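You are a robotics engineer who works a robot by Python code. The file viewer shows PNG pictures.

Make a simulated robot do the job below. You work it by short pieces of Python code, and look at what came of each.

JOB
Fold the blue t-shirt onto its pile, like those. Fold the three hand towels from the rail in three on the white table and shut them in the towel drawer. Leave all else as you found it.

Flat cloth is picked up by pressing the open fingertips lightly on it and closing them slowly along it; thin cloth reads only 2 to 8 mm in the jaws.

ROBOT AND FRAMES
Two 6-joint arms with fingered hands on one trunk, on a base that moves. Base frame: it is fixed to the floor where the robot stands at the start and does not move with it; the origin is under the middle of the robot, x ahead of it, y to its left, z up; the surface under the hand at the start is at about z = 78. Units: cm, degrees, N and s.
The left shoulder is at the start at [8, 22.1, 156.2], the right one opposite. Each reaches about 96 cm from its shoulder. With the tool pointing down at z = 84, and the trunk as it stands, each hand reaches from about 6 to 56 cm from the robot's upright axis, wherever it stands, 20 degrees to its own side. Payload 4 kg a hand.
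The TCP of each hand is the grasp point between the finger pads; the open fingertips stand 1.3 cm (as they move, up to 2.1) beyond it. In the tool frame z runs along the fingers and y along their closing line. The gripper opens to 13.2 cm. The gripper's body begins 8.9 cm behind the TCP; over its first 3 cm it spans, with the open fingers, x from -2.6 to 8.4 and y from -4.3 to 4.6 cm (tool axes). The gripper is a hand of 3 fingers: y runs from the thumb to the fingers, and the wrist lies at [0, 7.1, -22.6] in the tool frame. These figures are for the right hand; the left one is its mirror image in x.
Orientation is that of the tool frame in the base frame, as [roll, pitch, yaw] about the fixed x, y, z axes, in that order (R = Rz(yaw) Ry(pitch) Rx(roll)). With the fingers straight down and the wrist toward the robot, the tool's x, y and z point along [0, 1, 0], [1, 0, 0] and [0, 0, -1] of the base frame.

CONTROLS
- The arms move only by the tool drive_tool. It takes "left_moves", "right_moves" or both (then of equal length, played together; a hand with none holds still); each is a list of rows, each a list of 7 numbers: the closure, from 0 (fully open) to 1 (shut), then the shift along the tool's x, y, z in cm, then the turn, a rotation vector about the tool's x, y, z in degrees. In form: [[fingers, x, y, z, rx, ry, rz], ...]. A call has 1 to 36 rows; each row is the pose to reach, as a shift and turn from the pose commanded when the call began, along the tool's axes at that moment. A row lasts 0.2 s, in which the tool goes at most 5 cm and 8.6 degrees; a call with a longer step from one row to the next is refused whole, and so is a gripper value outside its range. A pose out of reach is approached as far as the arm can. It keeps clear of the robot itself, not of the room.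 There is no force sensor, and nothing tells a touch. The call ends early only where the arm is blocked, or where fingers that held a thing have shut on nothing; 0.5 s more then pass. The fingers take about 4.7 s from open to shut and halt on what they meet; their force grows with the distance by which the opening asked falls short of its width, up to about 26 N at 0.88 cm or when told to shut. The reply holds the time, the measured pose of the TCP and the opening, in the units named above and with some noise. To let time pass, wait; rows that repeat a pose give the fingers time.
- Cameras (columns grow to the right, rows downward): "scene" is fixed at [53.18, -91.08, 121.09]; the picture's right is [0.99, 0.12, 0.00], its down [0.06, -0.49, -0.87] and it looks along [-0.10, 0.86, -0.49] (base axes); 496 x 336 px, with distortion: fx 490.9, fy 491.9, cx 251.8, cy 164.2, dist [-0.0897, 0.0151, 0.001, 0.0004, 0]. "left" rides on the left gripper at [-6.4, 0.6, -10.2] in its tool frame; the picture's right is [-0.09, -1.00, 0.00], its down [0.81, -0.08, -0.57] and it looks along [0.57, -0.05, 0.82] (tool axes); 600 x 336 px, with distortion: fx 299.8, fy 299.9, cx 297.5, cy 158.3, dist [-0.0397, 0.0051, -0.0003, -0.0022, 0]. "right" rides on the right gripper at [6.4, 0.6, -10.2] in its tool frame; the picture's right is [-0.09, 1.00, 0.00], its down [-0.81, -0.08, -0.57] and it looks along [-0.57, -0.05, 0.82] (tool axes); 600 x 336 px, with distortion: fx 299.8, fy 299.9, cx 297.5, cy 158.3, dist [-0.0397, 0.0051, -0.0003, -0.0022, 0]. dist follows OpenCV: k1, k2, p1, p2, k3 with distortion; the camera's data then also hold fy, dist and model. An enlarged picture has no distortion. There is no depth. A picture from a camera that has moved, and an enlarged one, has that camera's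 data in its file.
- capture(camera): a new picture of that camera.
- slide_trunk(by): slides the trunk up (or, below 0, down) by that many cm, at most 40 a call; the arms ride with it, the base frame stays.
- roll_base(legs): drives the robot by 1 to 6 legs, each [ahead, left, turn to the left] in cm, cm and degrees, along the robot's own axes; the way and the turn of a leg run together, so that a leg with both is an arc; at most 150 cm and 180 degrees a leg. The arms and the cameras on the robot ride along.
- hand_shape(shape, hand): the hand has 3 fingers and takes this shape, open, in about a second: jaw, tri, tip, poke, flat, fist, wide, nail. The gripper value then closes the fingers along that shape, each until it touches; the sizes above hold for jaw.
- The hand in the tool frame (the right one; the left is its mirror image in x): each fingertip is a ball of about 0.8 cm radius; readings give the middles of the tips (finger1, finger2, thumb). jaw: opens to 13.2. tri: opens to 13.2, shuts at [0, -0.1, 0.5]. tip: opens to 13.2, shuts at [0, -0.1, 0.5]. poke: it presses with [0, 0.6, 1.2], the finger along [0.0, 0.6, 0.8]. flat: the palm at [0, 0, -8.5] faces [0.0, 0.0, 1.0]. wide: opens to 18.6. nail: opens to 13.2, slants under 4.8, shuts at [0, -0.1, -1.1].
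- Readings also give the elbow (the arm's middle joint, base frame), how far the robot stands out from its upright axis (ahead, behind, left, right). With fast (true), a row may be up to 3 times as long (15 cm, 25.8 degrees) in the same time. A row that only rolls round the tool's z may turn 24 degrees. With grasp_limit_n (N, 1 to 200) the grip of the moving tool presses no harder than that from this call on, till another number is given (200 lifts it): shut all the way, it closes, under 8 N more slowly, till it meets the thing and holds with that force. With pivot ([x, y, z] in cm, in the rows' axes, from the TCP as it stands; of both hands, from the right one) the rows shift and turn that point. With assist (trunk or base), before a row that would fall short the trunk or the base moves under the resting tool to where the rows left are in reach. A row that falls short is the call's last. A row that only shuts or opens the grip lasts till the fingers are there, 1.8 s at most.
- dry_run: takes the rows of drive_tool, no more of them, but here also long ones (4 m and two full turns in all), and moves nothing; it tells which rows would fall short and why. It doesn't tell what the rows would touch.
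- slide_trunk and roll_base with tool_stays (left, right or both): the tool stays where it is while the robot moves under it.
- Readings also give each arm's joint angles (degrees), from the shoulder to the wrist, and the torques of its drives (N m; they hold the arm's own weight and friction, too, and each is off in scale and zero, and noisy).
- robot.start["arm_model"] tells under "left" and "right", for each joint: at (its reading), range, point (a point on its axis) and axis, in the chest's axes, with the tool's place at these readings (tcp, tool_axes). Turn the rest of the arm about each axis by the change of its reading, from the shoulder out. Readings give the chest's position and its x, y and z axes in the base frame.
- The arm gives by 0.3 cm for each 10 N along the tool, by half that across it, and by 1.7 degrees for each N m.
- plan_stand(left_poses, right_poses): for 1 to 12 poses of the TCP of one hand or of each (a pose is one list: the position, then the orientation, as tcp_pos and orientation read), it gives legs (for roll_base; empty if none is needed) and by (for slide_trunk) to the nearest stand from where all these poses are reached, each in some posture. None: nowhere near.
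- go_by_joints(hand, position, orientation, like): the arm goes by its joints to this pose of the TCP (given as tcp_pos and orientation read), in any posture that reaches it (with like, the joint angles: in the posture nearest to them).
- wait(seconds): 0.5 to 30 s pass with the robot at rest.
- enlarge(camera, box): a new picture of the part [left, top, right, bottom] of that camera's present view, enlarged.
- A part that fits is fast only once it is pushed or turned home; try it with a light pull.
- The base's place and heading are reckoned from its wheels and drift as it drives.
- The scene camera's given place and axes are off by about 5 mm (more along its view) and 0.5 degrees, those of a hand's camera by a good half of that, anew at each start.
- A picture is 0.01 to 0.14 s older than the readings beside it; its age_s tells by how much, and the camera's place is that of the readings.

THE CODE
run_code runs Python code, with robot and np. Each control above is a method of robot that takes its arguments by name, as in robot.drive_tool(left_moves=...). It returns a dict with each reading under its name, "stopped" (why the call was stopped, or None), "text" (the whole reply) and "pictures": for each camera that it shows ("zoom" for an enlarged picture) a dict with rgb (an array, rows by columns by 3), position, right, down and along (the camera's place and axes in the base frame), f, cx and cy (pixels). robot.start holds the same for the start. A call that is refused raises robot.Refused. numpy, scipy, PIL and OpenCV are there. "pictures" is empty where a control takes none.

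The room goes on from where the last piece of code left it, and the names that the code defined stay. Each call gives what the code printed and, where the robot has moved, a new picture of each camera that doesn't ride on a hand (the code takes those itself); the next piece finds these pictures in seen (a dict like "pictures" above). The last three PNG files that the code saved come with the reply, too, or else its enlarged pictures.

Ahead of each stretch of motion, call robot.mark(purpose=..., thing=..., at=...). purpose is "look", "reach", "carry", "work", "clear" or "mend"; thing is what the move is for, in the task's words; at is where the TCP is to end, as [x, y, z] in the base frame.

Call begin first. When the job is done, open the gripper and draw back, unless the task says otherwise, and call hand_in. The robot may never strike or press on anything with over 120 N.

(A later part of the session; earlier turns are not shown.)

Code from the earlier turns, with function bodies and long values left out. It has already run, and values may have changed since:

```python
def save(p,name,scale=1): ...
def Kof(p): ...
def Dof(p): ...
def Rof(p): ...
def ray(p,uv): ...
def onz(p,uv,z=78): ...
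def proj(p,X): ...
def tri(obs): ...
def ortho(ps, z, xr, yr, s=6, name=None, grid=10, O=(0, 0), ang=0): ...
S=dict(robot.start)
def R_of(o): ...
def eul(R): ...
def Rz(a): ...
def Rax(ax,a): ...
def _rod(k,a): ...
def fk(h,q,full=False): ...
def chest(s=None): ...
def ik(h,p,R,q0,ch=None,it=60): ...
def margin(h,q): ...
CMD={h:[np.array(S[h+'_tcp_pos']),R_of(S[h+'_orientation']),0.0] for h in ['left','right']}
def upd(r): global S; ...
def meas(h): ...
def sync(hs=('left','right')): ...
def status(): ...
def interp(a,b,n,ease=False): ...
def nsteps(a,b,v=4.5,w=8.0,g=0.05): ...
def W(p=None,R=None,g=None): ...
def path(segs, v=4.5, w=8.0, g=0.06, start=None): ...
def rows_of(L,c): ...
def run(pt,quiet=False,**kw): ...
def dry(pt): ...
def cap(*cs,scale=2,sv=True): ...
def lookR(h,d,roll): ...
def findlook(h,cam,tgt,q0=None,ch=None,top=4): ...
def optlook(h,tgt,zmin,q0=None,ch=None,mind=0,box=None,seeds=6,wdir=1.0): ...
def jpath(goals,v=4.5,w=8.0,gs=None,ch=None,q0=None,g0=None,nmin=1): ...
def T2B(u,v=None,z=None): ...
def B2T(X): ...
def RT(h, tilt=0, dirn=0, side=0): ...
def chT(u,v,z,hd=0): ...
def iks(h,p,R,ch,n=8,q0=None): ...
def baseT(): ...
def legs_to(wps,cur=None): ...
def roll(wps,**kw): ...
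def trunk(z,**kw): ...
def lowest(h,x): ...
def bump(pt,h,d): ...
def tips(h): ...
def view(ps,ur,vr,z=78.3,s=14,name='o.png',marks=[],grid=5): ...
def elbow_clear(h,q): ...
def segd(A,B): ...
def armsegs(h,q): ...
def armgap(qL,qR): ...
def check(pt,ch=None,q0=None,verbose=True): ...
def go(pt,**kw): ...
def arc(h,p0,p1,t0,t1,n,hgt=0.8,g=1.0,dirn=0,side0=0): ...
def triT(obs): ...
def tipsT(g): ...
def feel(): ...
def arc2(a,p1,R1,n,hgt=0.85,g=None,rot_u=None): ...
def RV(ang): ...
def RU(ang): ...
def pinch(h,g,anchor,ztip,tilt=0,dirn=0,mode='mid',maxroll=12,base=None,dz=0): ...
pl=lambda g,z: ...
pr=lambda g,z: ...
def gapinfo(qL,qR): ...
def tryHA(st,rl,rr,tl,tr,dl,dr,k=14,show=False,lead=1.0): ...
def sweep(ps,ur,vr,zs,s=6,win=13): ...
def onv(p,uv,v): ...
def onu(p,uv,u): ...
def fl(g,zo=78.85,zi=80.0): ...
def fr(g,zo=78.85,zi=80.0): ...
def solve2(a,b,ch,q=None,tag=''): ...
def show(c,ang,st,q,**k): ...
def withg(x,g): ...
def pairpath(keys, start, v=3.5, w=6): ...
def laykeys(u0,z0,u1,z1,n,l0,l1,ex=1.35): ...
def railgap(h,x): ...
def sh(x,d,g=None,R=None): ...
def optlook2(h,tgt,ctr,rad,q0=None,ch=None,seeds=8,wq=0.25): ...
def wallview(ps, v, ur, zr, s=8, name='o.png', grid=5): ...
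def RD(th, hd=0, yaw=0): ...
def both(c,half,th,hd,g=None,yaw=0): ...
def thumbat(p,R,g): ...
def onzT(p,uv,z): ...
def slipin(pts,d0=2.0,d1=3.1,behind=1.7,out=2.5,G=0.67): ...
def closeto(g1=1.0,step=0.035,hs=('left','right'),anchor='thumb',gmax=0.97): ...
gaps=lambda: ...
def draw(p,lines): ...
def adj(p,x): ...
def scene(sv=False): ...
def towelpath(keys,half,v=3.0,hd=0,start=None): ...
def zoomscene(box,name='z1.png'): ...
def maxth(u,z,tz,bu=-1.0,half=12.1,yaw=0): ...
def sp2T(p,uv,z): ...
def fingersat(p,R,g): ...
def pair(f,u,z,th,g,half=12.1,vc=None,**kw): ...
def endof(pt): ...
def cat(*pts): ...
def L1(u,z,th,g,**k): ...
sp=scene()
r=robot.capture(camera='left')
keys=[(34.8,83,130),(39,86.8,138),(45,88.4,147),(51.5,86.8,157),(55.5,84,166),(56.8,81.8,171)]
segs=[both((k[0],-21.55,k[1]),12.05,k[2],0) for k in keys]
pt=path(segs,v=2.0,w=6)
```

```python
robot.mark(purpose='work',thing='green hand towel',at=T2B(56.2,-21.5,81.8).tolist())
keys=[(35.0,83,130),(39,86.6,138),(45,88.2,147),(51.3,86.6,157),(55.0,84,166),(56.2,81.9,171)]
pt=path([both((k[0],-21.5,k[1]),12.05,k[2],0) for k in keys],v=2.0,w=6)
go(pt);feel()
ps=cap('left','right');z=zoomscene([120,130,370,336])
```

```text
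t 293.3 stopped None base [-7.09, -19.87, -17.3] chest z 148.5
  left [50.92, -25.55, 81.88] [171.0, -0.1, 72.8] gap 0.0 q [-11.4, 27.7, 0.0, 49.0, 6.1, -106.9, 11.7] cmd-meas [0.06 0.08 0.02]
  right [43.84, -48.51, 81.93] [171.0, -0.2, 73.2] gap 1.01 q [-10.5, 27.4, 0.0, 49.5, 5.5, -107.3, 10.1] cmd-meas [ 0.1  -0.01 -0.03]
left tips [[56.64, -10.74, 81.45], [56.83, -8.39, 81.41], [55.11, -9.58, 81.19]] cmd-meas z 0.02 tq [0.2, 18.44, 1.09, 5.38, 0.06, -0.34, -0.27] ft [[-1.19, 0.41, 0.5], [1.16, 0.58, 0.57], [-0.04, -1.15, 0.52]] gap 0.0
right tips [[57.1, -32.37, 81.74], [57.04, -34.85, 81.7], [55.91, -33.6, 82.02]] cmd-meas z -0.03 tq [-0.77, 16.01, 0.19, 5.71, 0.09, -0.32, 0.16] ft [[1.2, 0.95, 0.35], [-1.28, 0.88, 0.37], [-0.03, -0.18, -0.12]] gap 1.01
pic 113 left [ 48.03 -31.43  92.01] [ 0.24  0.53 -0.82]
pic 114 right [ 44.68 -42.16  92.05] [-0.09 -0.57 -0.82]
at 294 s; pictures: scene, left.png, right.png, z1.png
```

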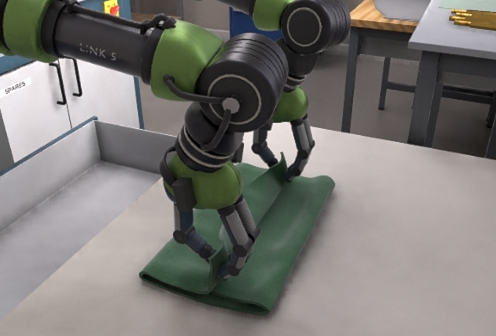

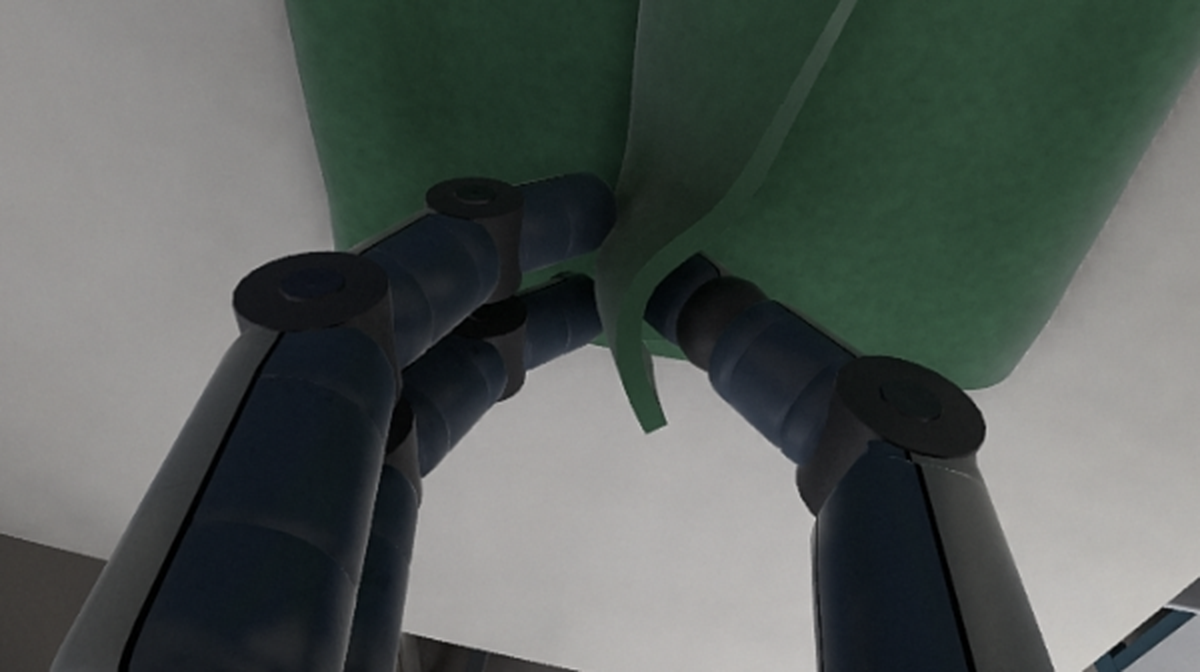

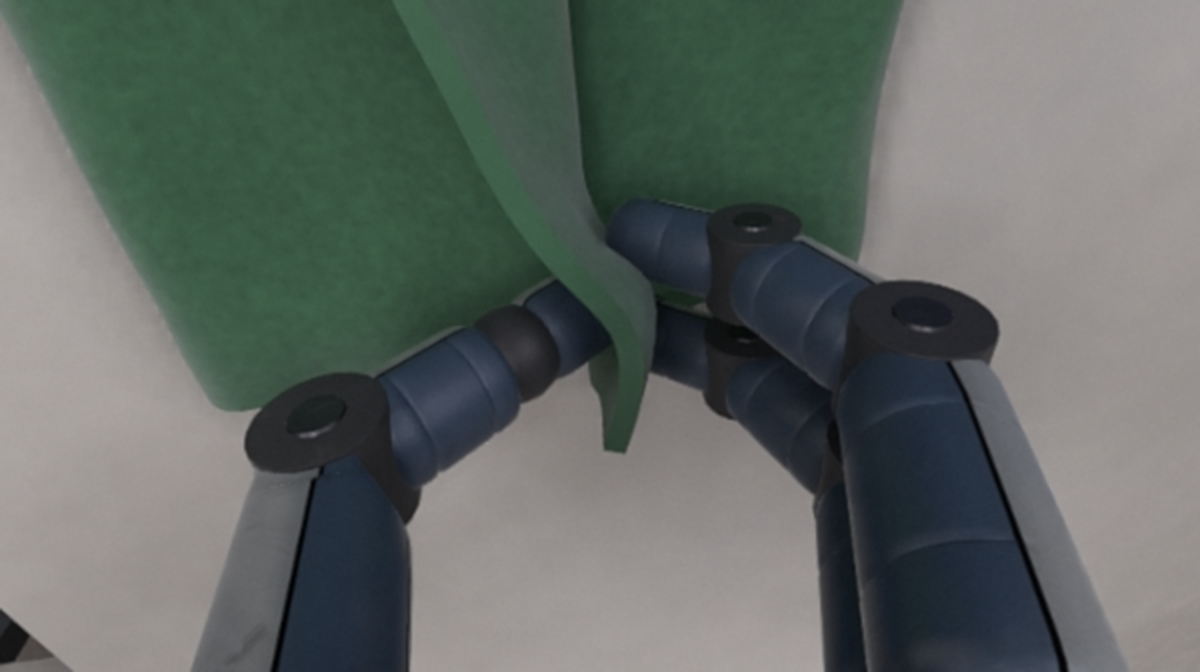

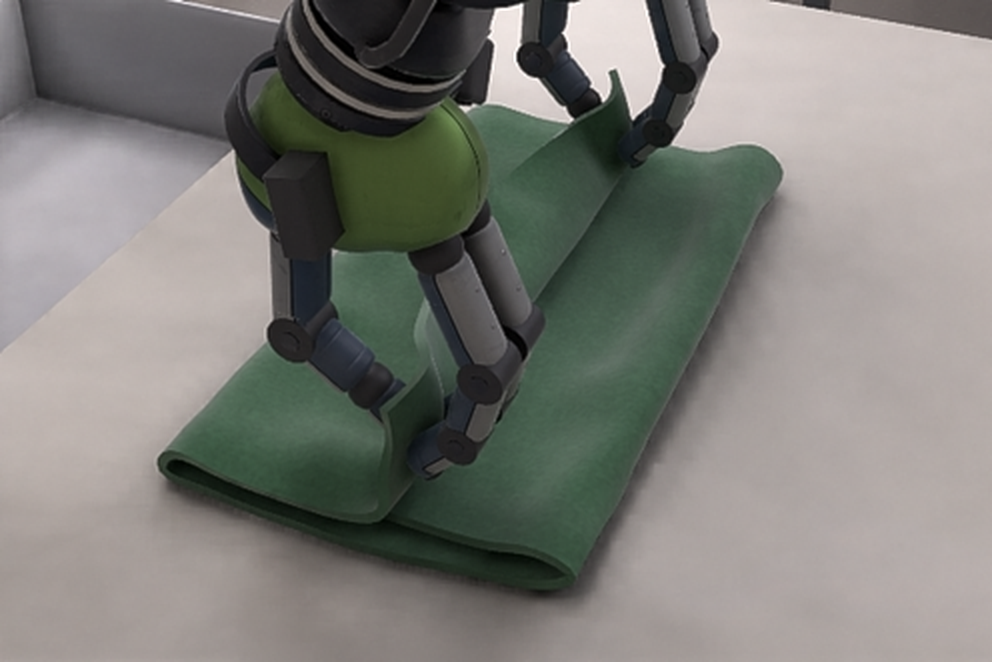

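```python
VC=-21.5
robot.mark(purpose='clear',thing='green hand towel',at=T2B(62,VC,84).tolist())
pt=path([pair(thumbat,55.5,81.5,169,0.8,half=12.05),pair(thumbat,56.5,81.5,164,0.6,half=12.05),pair(thumbat,58.8,81.6,158,0.5,half=12.05,n=3)],g=0.05,v=1.2)
check(pt)
go(pt);feel()
ps=cap('left','right');z=zoomscene([120,130,370,336])
```

```text
left rows 11 err 0.02 margin 9 maxstep 2 column 17.3 lowest joint z 105 end q [-11.  30.   0.  49.   3. -96.  11.] bad []
right rows 11 err 0.02 margin 9 maxstep 3 column 17.1 lowest joint z 105 end q [-10.  29.   0.  49.   3. -96.  10.] bad []
arm gap 6.3
t 297.2 stopped None base [-7.09, -19.87, -17.3] chest z 148.5
  left [56.94, -27.38, 83.52] [158.1, -0.2, 72.8] gap 6.54 q [-11.1, 28.5, 0.0, 50.8, 3.3, -96.9, 11.1] cmd-meas [ 0.09  0.06 -0.01]
  right [49.82, -50.33, 83.58] [158.2, -0.3, 73.2] gap 6.52 q [-10.3, 28.2, 0.0, 51.3, 3.2, -97.3, 9.6] cmd-meas [ 0.17 -0.04 -0.07]
left tips [[66.47, -10.79, 84.55], [66.45, -8.37, 84.61], [58.71, -9.46, 81.58]] cmd-meas z -0.01 tq [-0.13, 19.07, 0.2, 6.45, 0.08, -0.06, -0.3] ft [[-1.24, 4.11, 0.54], [1.18, 4.11, 0.48], [0.06, -4.2, 0.4]] gap 6.54
right tips [[66.19, -32.39, 84.61], [66.26, -34.77, 84.63], [58.58, -33.57, 81.68]] cmd-meas z -0.07 tq [-0.13, 16.79, 0.15, 6.5, 0.03, -0.08, 0.01] ft [[1.17, 3.94, 0.47], [-1.21, 4.01, 0.47], [0.0, -4.21, 0.36]] gap 6.52
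pic 115 left [ 51.95 -32.61  93.15] [ 0.41  0.47 -0.78]
pic 116 right [ 48.57 -43.36  93.21] [ 0.08 -0.62 -0.78]
at 297 s; pictures: scene, left.png, right.png, z1.png
```

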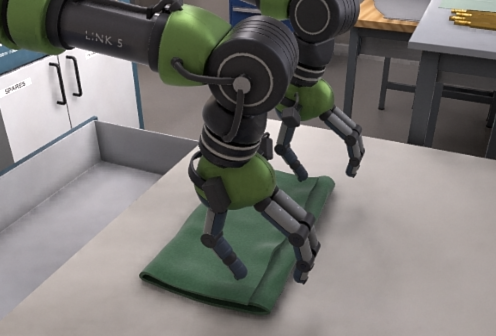

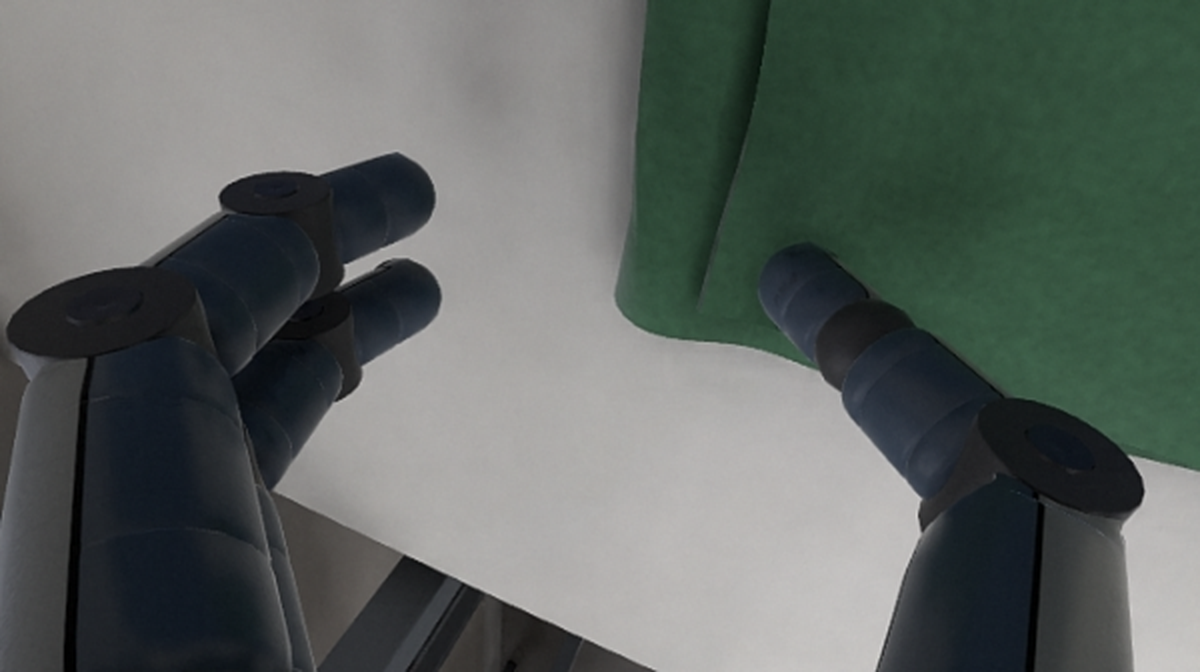

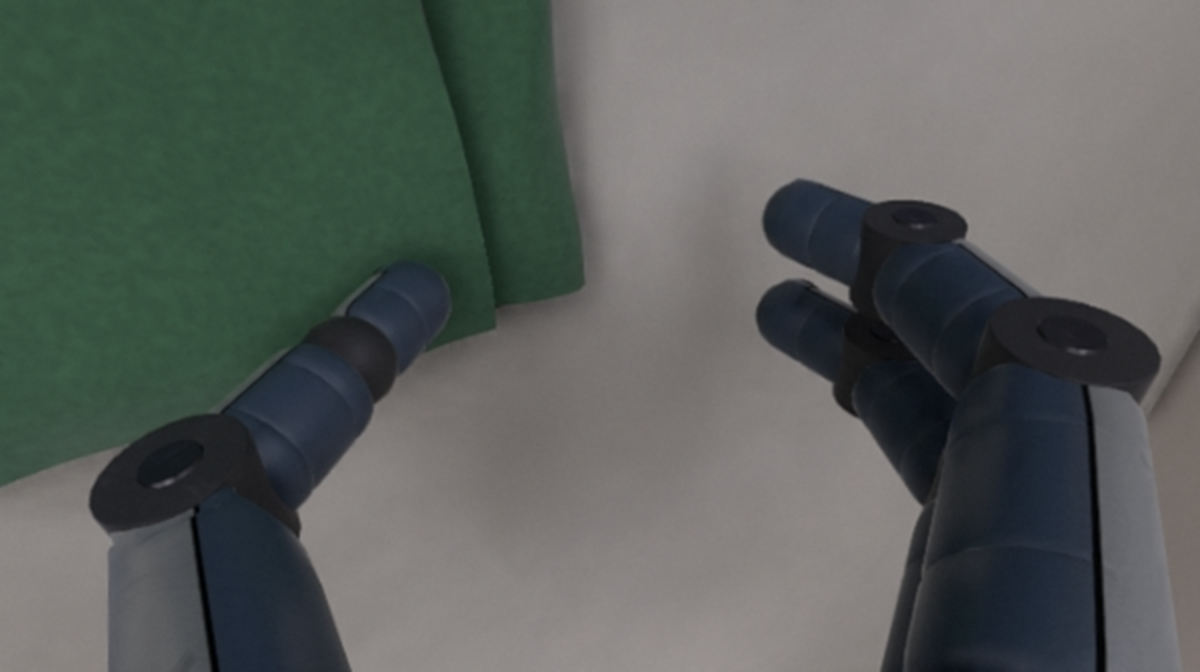

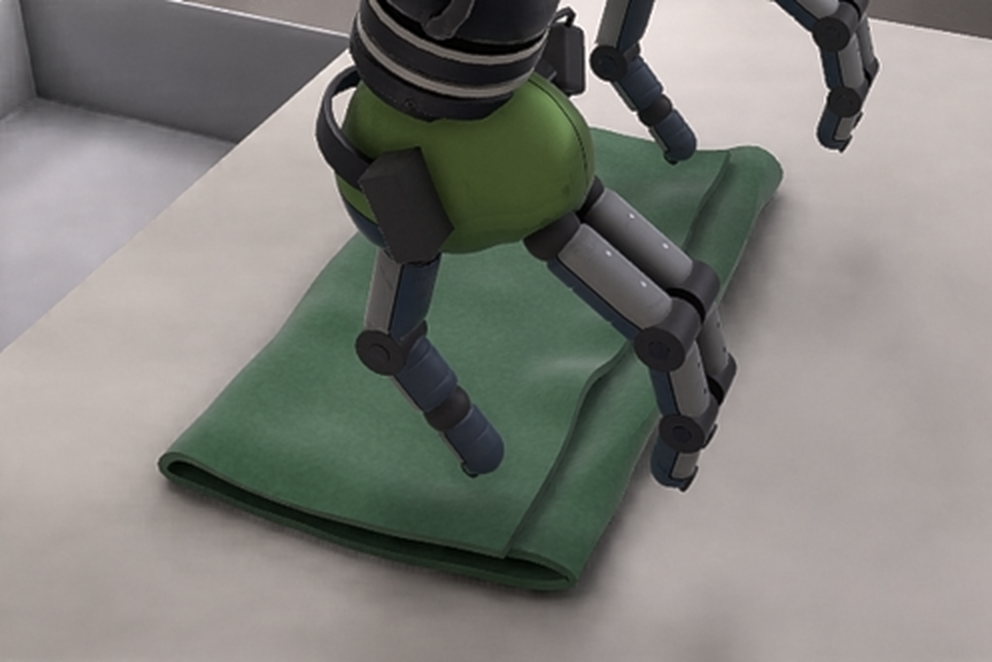

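```python
VC=-21.4;H=11.6
pt1=path([pair(thumbat,55.5,83,163,0.56,half=H,v=2.5),pair(fingersat,51.0,82.4,171,0.6,half=H,v=3.5),pair(fingersat,50.2,79.7,173,0.6,half=H,v=1.0)])
pt2=path([pair(fingersat,47.0,79.7,173,0.6,half=H,v=1.0)],start=endof(pt1))
pt3=path([pair(fingersat,40.3,79.7,172,0.6,half=H,v=1.5),pair(fingersat,36.0,79.7,135,0.58,half=H,v=1.0)],start=endof(pt2))
check(cat(pt1,pt2,pt3))
print(B2T(pt1['left'][-1][0]+pt1['left'][-1][1]@tipsT(0.6)[2]))
```

```text
left rows 23 err 0.02 margin 0 maxstep 10 column 15.3 lowest joint z 98 end q [-36. -25.   0.  97.  -3. -67.  38.] bad []
right rows 23 err 0.04 margin 0 maxstep 11 column 14.6 lowest joint z 98 end q [-33. -26.   0.  97.  -3. -67.  34.] bad []
arm gap 5.4
[43.25 -9.8  78.98]
at 297 s; pictures: none, as the robot has not moved
```

```python
pt1=path([pair(thumbat,55.5,83,163,0.58,half=H,v=2.5),pair(fingersat,51.0,82.4,167,0.66,half=H,v=3.5),pair(fingersat,50.2,79.7,171,0.68,half=H,v=1.0)])
pt2=path([pair(fingersat,47.0,79.7,171,0.68,half=H,v=1.0)],start=endof(pt1))
check(cat(pt1,pt2))
robot.mark(purpose='reach',thing='folded green towel',at=T2B(47.3,VC,79.8).tolist())
if go(pt1,quiet=True):
    feel()
    robot.mark(purpose='carry',thing='folded green towel',at=T2B(33.5,VC,78.5).tolist())
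    go(pt2);feel()
    z=zoomscene([100,130,350,336]);ps=cap('left','right')
```

```text
left rows 13 err 0.01 margin 3 maxstep 6 column 17.3 lowest joint z 103 end q [ -15.    7.    0.   75.    8. -112.   16.] bad []
right rows 13 err 0.01 margin 3 maxstep 6 column 17.1 lowest joint z 103 end q [ -14.    7.    0.   75.    8. -112.   15.] bad []
arm gap 5.4
left tips [[50.11, -11.09, 79.97], [50.14, -8.69, 79.9], [44.33, -9.82, 79.12]] cmd-meas z -0.23 tq [0.5, 10.88, 0.79, 4.54, 0.29, -0.52, -0.42] ft [[-1.17, 2.94, 0.47], [1.23, 2.95, 0.53], [0.09, -2.91, 0.38]] gap 4.22
right tips [[50.1, -31.88, 79.93], [50.14, -34.36, 79.9], [44.23, -33.09, 79.07]] cmd-meas z -0.20 tq [-0.42, 8.88, 0.15, 4.49, 0.12, -0.69, 0.04] ft [[1.19, 2.98, 0.48], [-1.29, 3.0, 0.53], [0.02, -2.96, 0.39]] gap 4.42
t 301.2 stopped None base [-7.09, -19.87, -17.3] chest z 148.51
  left [39.19, -22.35, 79.97] [170.8, 0.4, 72.7] gap 4.1 q [-15.0, 6.5, 0.0, 76.0, 8.6, -112.1, 16.0] cmd-meas [ 0.03  0.11 -0.24]
  right [32.36, -44.51, 79.95] [170.8, -0.2, 73.1] gap 4.21 q [-14.1, 6.3, 0.0, 76.2, 7.6, -112.3, 14.6] cmd-meas [ 0.08  0.08 -0.22]
left tips [[46.86, -11.21, 79.94], [46.92, -8.77, 79.87], [41.2, -9.82, 79.13]] cmd-meas z -0.24 tq [0.89, 7.98, 1.06, 5.15, 0.12, -0.68, -0.27] ft [[-1.28, 2.81, 0.49], [1.16, 2.85, 0.55], [0.09, -2.91, 0.38]] gap 4.1
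right tips [[46.87, -31.93, 79.85], [46.98, -34.29, 79.82], [41.1, -33.09, 79.09]] cmd-meas z -0.22 tq [-0.81, 5.86, 0.38, 4.79, 0.28, -0.84, 0.11] ft [[1.17, 2.86, 0.57], [-1.19, 2.96, 0.61], [0.02, -2.96, 0.39]] gap 4.21
pic 117 left [ 36.33 -28.14  90.13] [ 0.24  0.52 -0.82]
pic 118 right [ 33.21 -38.16  90.05] [-0.09 -0.57 -0.82]
at 301 s; pictures: scene, z1.png, left.png, right.png
```

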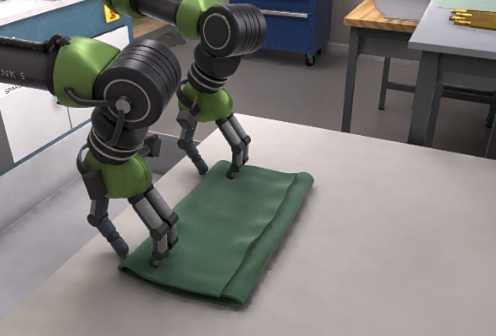

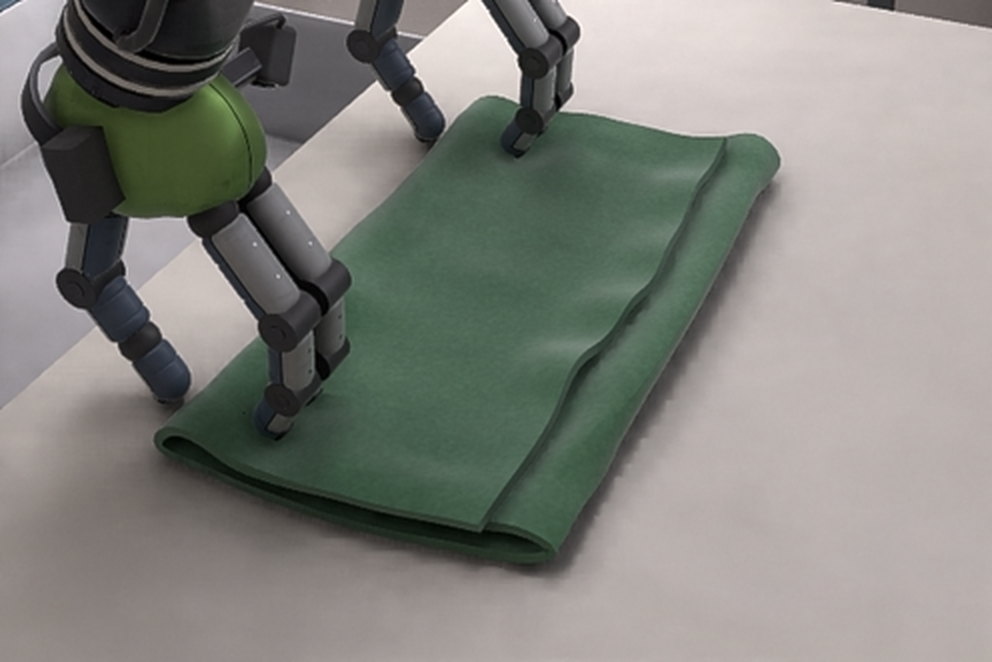

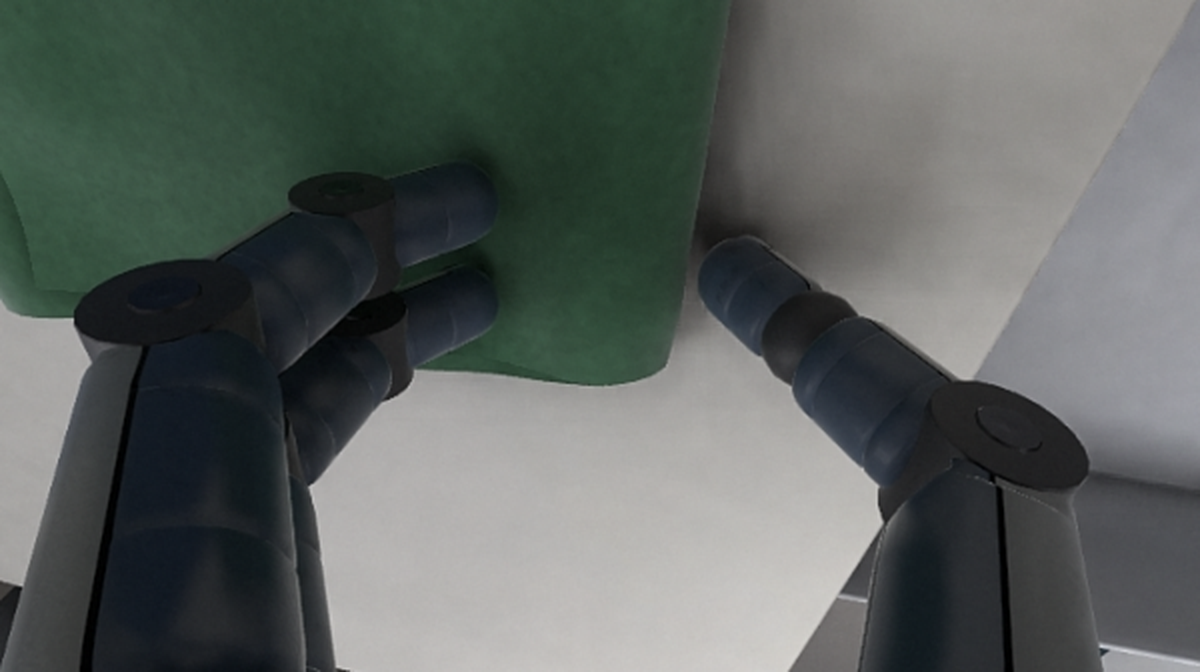

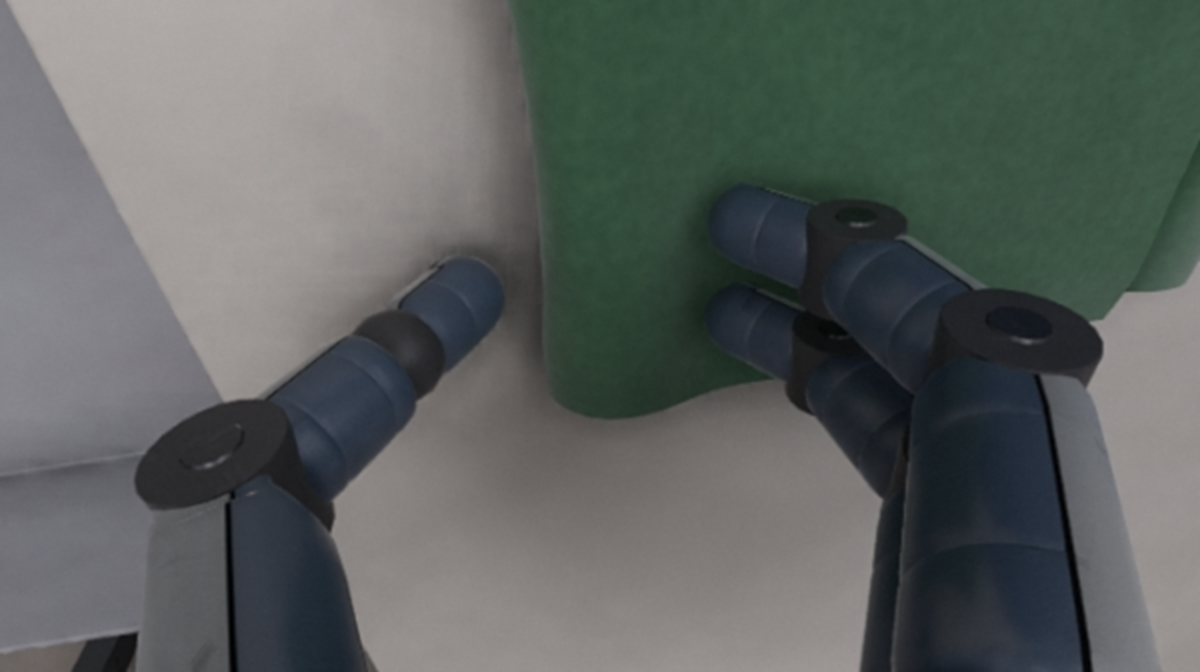

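```python
pt=path([pair(fingersat,39.3,79.72,171,0.68,half=H,v=1.6),pair(fingersat,37.2,79.72,152,0.62,half=H,v=1.0),pair(fingersat,35.5,79.72,128,0.66,half=H,v=1.0)])
check(pt)
go(pt);feel()
z=zoomscene([40,130,290,336]);ps=cap('left','right')
```

```text
left rows 11 err 0.02 margin 2 maxstep 11 column 15.2 lowest joint z 97 end q [-41. -27.   0.  95.  -9. -59.  45.] bad []
right rows 11 err 0.02 margin 2 maxstep 11 column 14.5 lowest joint z 97 end q [-38. -28.   0.  95.  -8. -58.  41.] bad []
arm gap 5.4
t 304.3 stopped None base [-7.09, -19.87, -17.3] chest z 148.5
  left [28.72, -19.08, 77.71] [127.9, -0.1, 72.9] gap 4.56 q [-41.4, -27.2, 0.0, 95.4, -9.3, -59.4, 45.7] cmd-meas [ 0.17 -0.   -0.11]
  right [21.87, -41.31, 77.76] [127.9, 0.0, 73.1] gap 4.52 q [-38.4, -28.1, 0.0, 95.9, -8.6, -58.5, 41.9] cmd-meas [ 0.24  0.04 -0.16]
left tips [[35.3, -11.05, 79.8], [35.24, -8.72, 79.84], [31.42, -9.83, 75.03]] cmd-meas z -0.11 tq [-0.78, -1.33, 1.22, 6.23, -0.01, 0.21, -0.36] ft [[-1.19, 3.04, 0.5], [1.14, 3.03, 0.42], [0.01, -3.11, 0.36]] gap 4.56
right tips [[35.42, -31.95, 79.82], [35.39, -34.39, 80.02], [31.37, -33.06, 75.02]] cmd-meas z -0.16 tq [0.04, -2.7, 0.4, 5.74, 0.12, 0.1, 0.02] ft [[1.16, 3.12, 0.65], [-1.28, 3.25, 0.5], [0.05, -3.16, 0.4]] gap 4.52
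pic 119 left [ 19.5  -23.    84.41] [ 0.75  0.37 -0.55]
pic 120 right [ 16.4  -33.03  84.44] [ 0.42 -0.73 -0.55]
at 304 s; pictures: scene, z1.png, left.png, right.png
```

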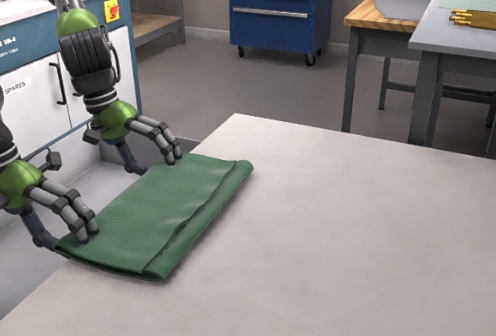

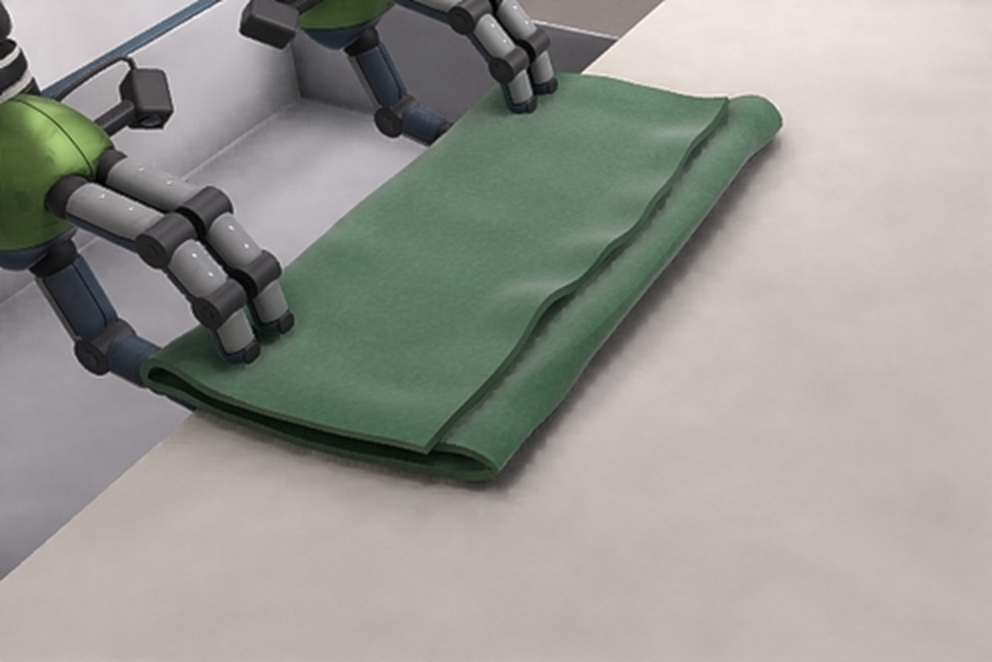

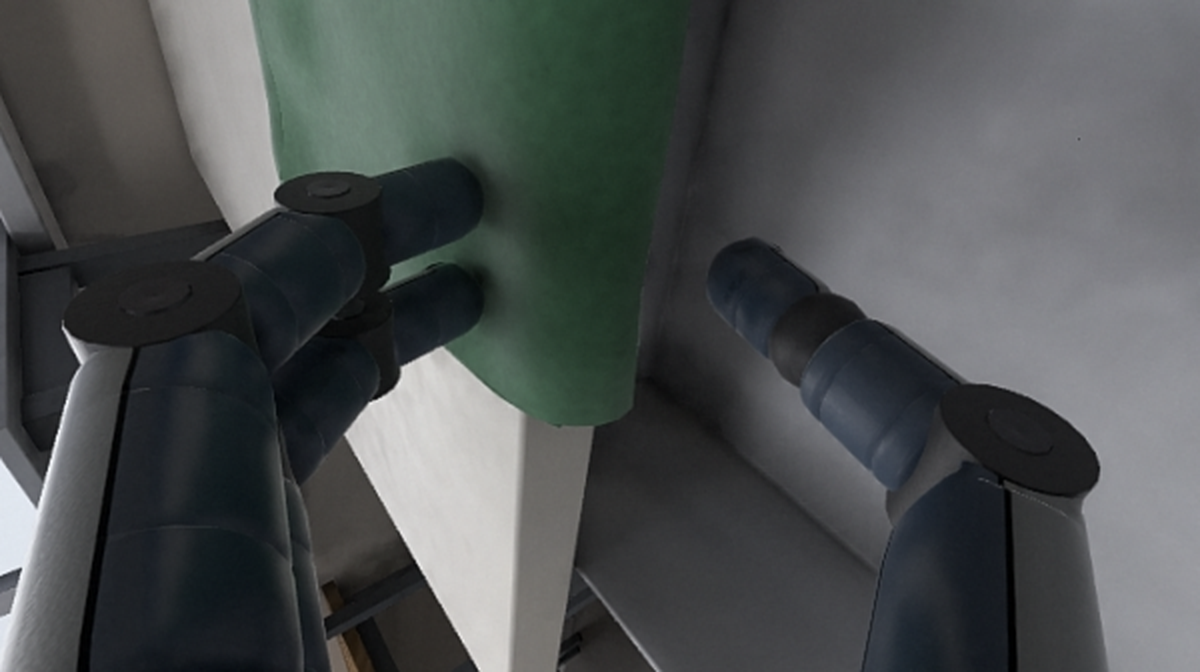

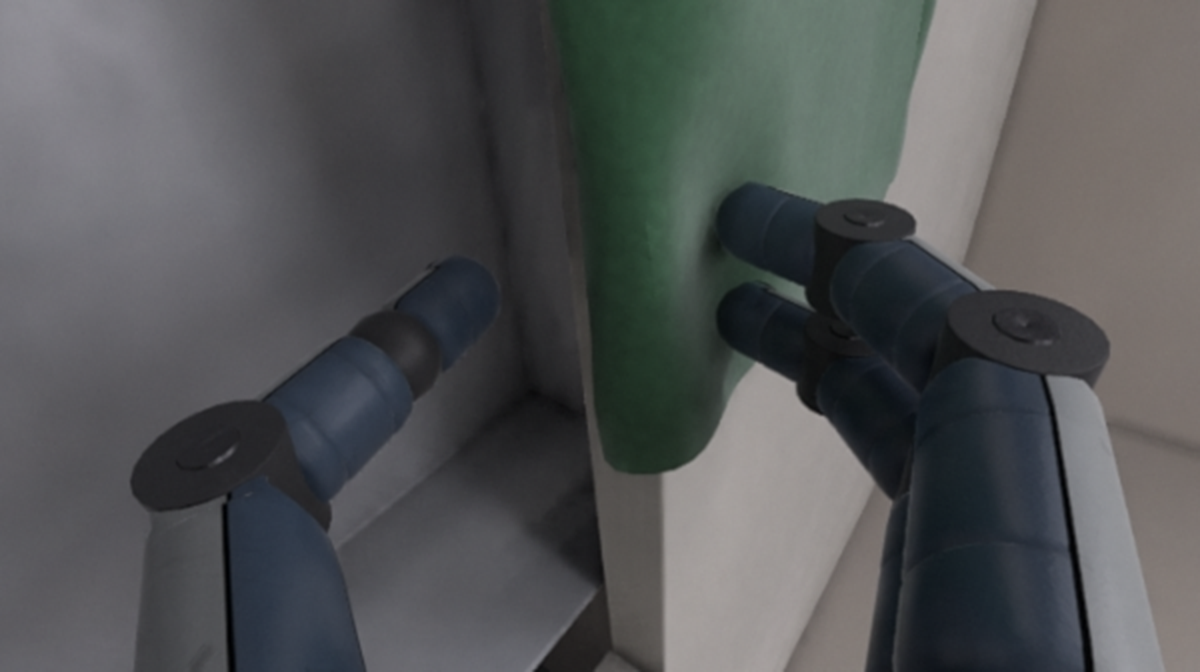

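```python
robot.mark(purpose='reach',thing='folded green towel',at=T2B(33.9,VC,79).tolist())
pt=path([pair(fingersat,35.4,79.75,116,0.8,half=H),pair(fingersat,35.0,79.8,116,0.9,half=H),pair(fingersat,34.5,79.75,116,1.0,half=H,n=4)],g=0.035)
check(pt)
go(pt);feel()
z=zoomscene([40,130,290,336]);ps=cap('left','right')
```

```text
left rows 11 err 0.00 margin 38 maxstep 5 column 17.0 lowest joint z 94 end q [-49. -28.   0.  93. -23. -51.  62.] bad []
right rows 11 err 0.00 margin 37 maxstep 5 column 16.4 lowest joint z 94 end q [-45. -29.   0.  93. -22. -49.  58.] bad []
arm gap 5.4
t 307.7 stopped None base [-7.09, -19.87, -17.3] chest z 148.5
  left [29.18, -19.22, 79.34] [116.0, -0.1, 73.1] gap 1.42 q [-50.1, -29.0, 0.0, 93.3, -23.8, -51.0, 63.4] cmd-meas [ 0.17 -0.   -0.12]
  right [22.4, -41.41, 79.31] [116.0, -0.1, 73.0] gap 1.0 q [-47.0, -29.9, 0.0, 93.6, -22.9, -49.1, 59.6] cmd-meas [ 0.17  0.   -0.09]
left tips [[34.54, -11.05, 80.38], [34.38, -8.65, 80.33], [33.23, -9.8, 78.72]] cmd-meas z -0.12 tq [0.59, -1.66, 0.56, 5.1, 0.01, 0.04, -0.17] ft [[-1.2, 1.38, 0.45], [1.2, 1.27, 0.34], [0.05, -0.69, 0.01]] gap 1.42
right tips [[34.43, -31.86, 80.13], [34.43, -34.23, 80.28], [33.34, -33.05, 78.65]] cmd-meas z -0.09 tq [-0.22, -2.83, -0.18, 5.95, -0.05, 0.12, 0.0] ft [[1.19, 1.13, 0.45], [-1.18, 1.27, 0.38], [0.0, -0.68, 0.12]] gap 1.0
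pic 121 left [ 18.82 -22.81  84.32] [ 0.85  0.34 -0.41]
pic 122 right [ 15.79 -32.75  84.27] [ 0.51 -0.75 -0.41]
at 308 s; pictures: scene, z1.png, left.png, right.png
```

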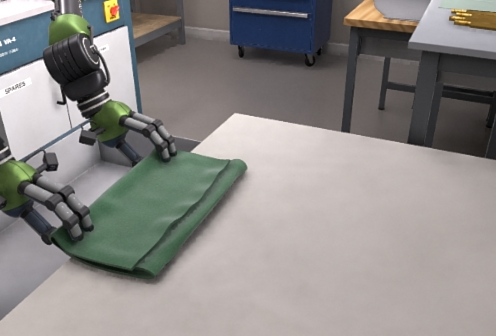

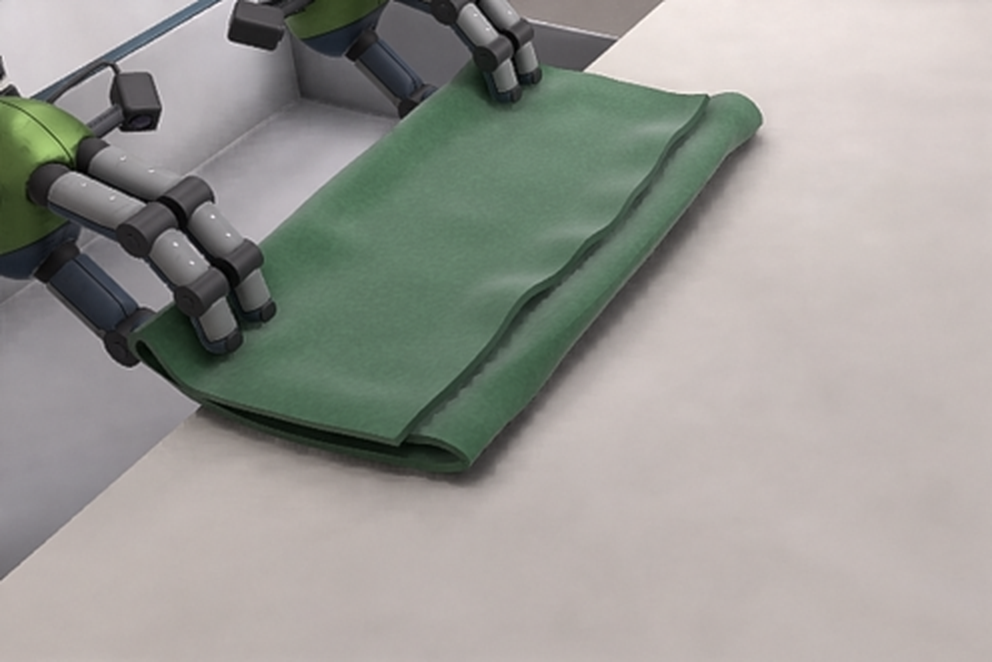

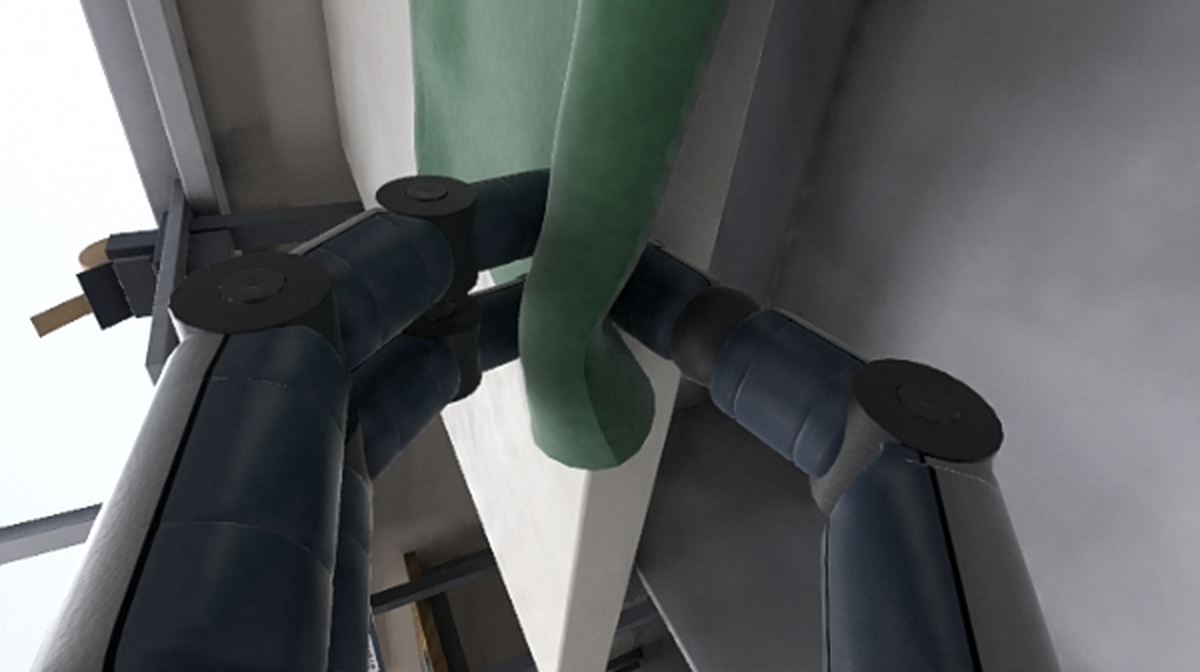

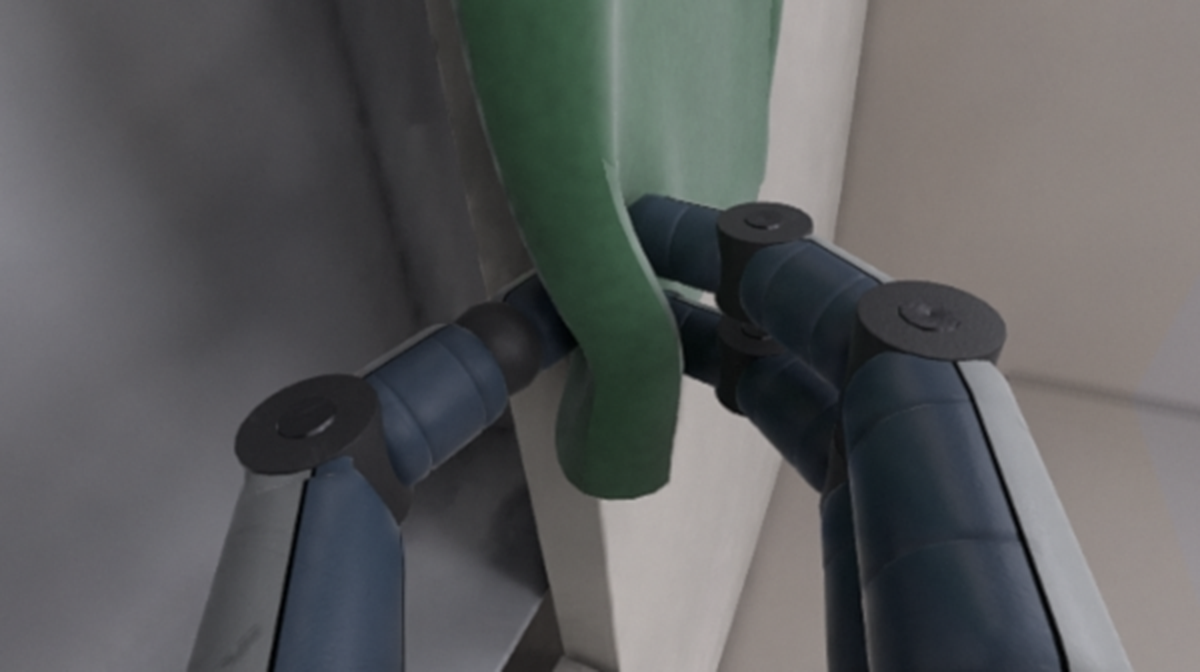

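```python
def drawerpath(zf,uf=20.3):
    keys=[(30,78.6,116),(25.8,76.2,116),(22.3,73.4,118),(uf+0.2,zf+4.2,124),(uf,zf+1.9,134)]
    return path([both((k[0],VC,k[1]),H,k[2],0) for k in keys],v=1.6,w=5)
pt=drawerpath(64.7)
res=check(pt)
def wallgap(pt):
    cp,cR=chest();out=[]
    for h,L in pt.items():
        q=np.array(S[h+'_joint angles'],float);m=(99,None)
        for i,(p,R,g) in enumerate(L):
            q,_=ik(h,p,R,q)
            for k,s in enumerate(armsegs(h,q)):
                a,b=s[0]@cR.T+cp,s[1]@cR.T+cp
                d=segd((a,b),(T2B(3.9,-60,74.7),T2B(3.9,10,74.7)))-s[2]
                if d<m[0]:m=(round(d,1),i,k)
        out.append(m)
    return out
print(wallgap(pt))
r=robot.dry_run(**{h+'_moves':rows_of(L,CMD[h]) for h,L in pt.items()});print(r['text'][:600])
```

```text
left rows 16 err 0.01 margin 11 maxstep 13 column 13.1 lowest joint z 87 end q [-79. -24.   0.  73.  -8. -48.  85.] bad []
right rows 16 err 0.01 margin 11 maxstep 14 column 13.2 lowest joint z 87 end q [-78. -26.   0.  73.  -8. -47.  83.] bad []
arm gap 5.4
[(np.float64(2.5), 13, 2), (np.float64(2.2), 13, 2)]
every row is in reach
left fingertips at the last pose, as now bent (base frame): [[17.3, -16.8, 67.3], [17.9, -14.5, 67.2], [16.0, -15.2, 66.1]]
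right fingertips at the last pose, as now bent (base frame): [[11.0, -36.7, 67.1], [10.4, -39.0, 67.2], [9.2, -37.4, 66.1]]
at 308 s; pictures: scene
```

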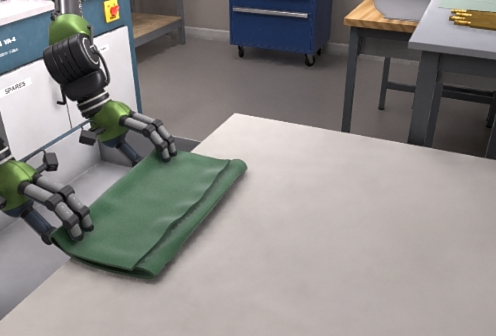

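```python
def drawerpath(zf,uf=20.6):
    keys=[(30,78.6,117),(25.8,76.2,119),(22.3,73.4,123),(uf+0.2,zf+4.6,131),(uf,zf+2.3,138)]
    return path([both((k[0],VC,k[1]),H,k[2],0) for k in keys],v=1.6,w=5)
pt=drawerpath(64.7);print(wallgap(pt))
robot.mark(purpose='carry',thing='folded green towel',at=T2B(20.6,VC,67).tolist())
go(pt);feel()
ps=cap('left','right');z=zoomscene([0,110,200,300])
```

```text
[(np.float64(4.4), 12, 2), (np.float64(4.1), 12, 2)]
t 312.2 stopped None base [-7.09, -19.87, -17.3] chest z 148.5
  left [16.74, -15.42, 67.09] [137.7, 0.1, 73.0] gap 1.34 q [-72.8, -25.5, 0.0, 76.5, -2.8, -50.3, 74.9] cmd-meas [ 0.09  0.03 -0.09]
  right [9.96, -37.53, 67.09] [138.0, -0.1, 72.9] gap 0.98 q [-70.2, -26.6, 0.0, 77.1, -2.4, -49.7, 71.5] cmd-meas [ 0.09 -0.05 -0.09]
left tips [[21.69, -11.09, 67.59], [21.69, -8.65, 67.69], [19.92, -9.77, 66.56]] cmd-meas z -0.09 tq [0.79, -0.82, 0.31, 4.33, 0.0, 0.03, -0.29] ft [[-1.24, 1.2, 0.42], [1.2, 1.27, 0.34], [0.08, -0.8, -0.01]] gap 1.34
right tips [[21.64, -31.79, 67.51], [21.69, -34.16, 67.66], [20.09, -33.04, 66.38]] cmd-meas z -0.09 tq [-0.42, -4.04, 0.27, 3.73, 0.13, -0.24, 0.1] ft [[1.19, 1.13, 0.45], [-1.18, 1.27, 0.38], [-0.06, -0.78, 0.25]] gap 0.98
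pic 123 left [  8.76 -19.72  75.  ] [ 0.66  0.4  -0.64]
pic 124 right [  5.72 -29.61  75.02] [ 0.32 -0.69 -0.65]
at 314 s; pictures: scene, left.png, right.png, z1.png
```

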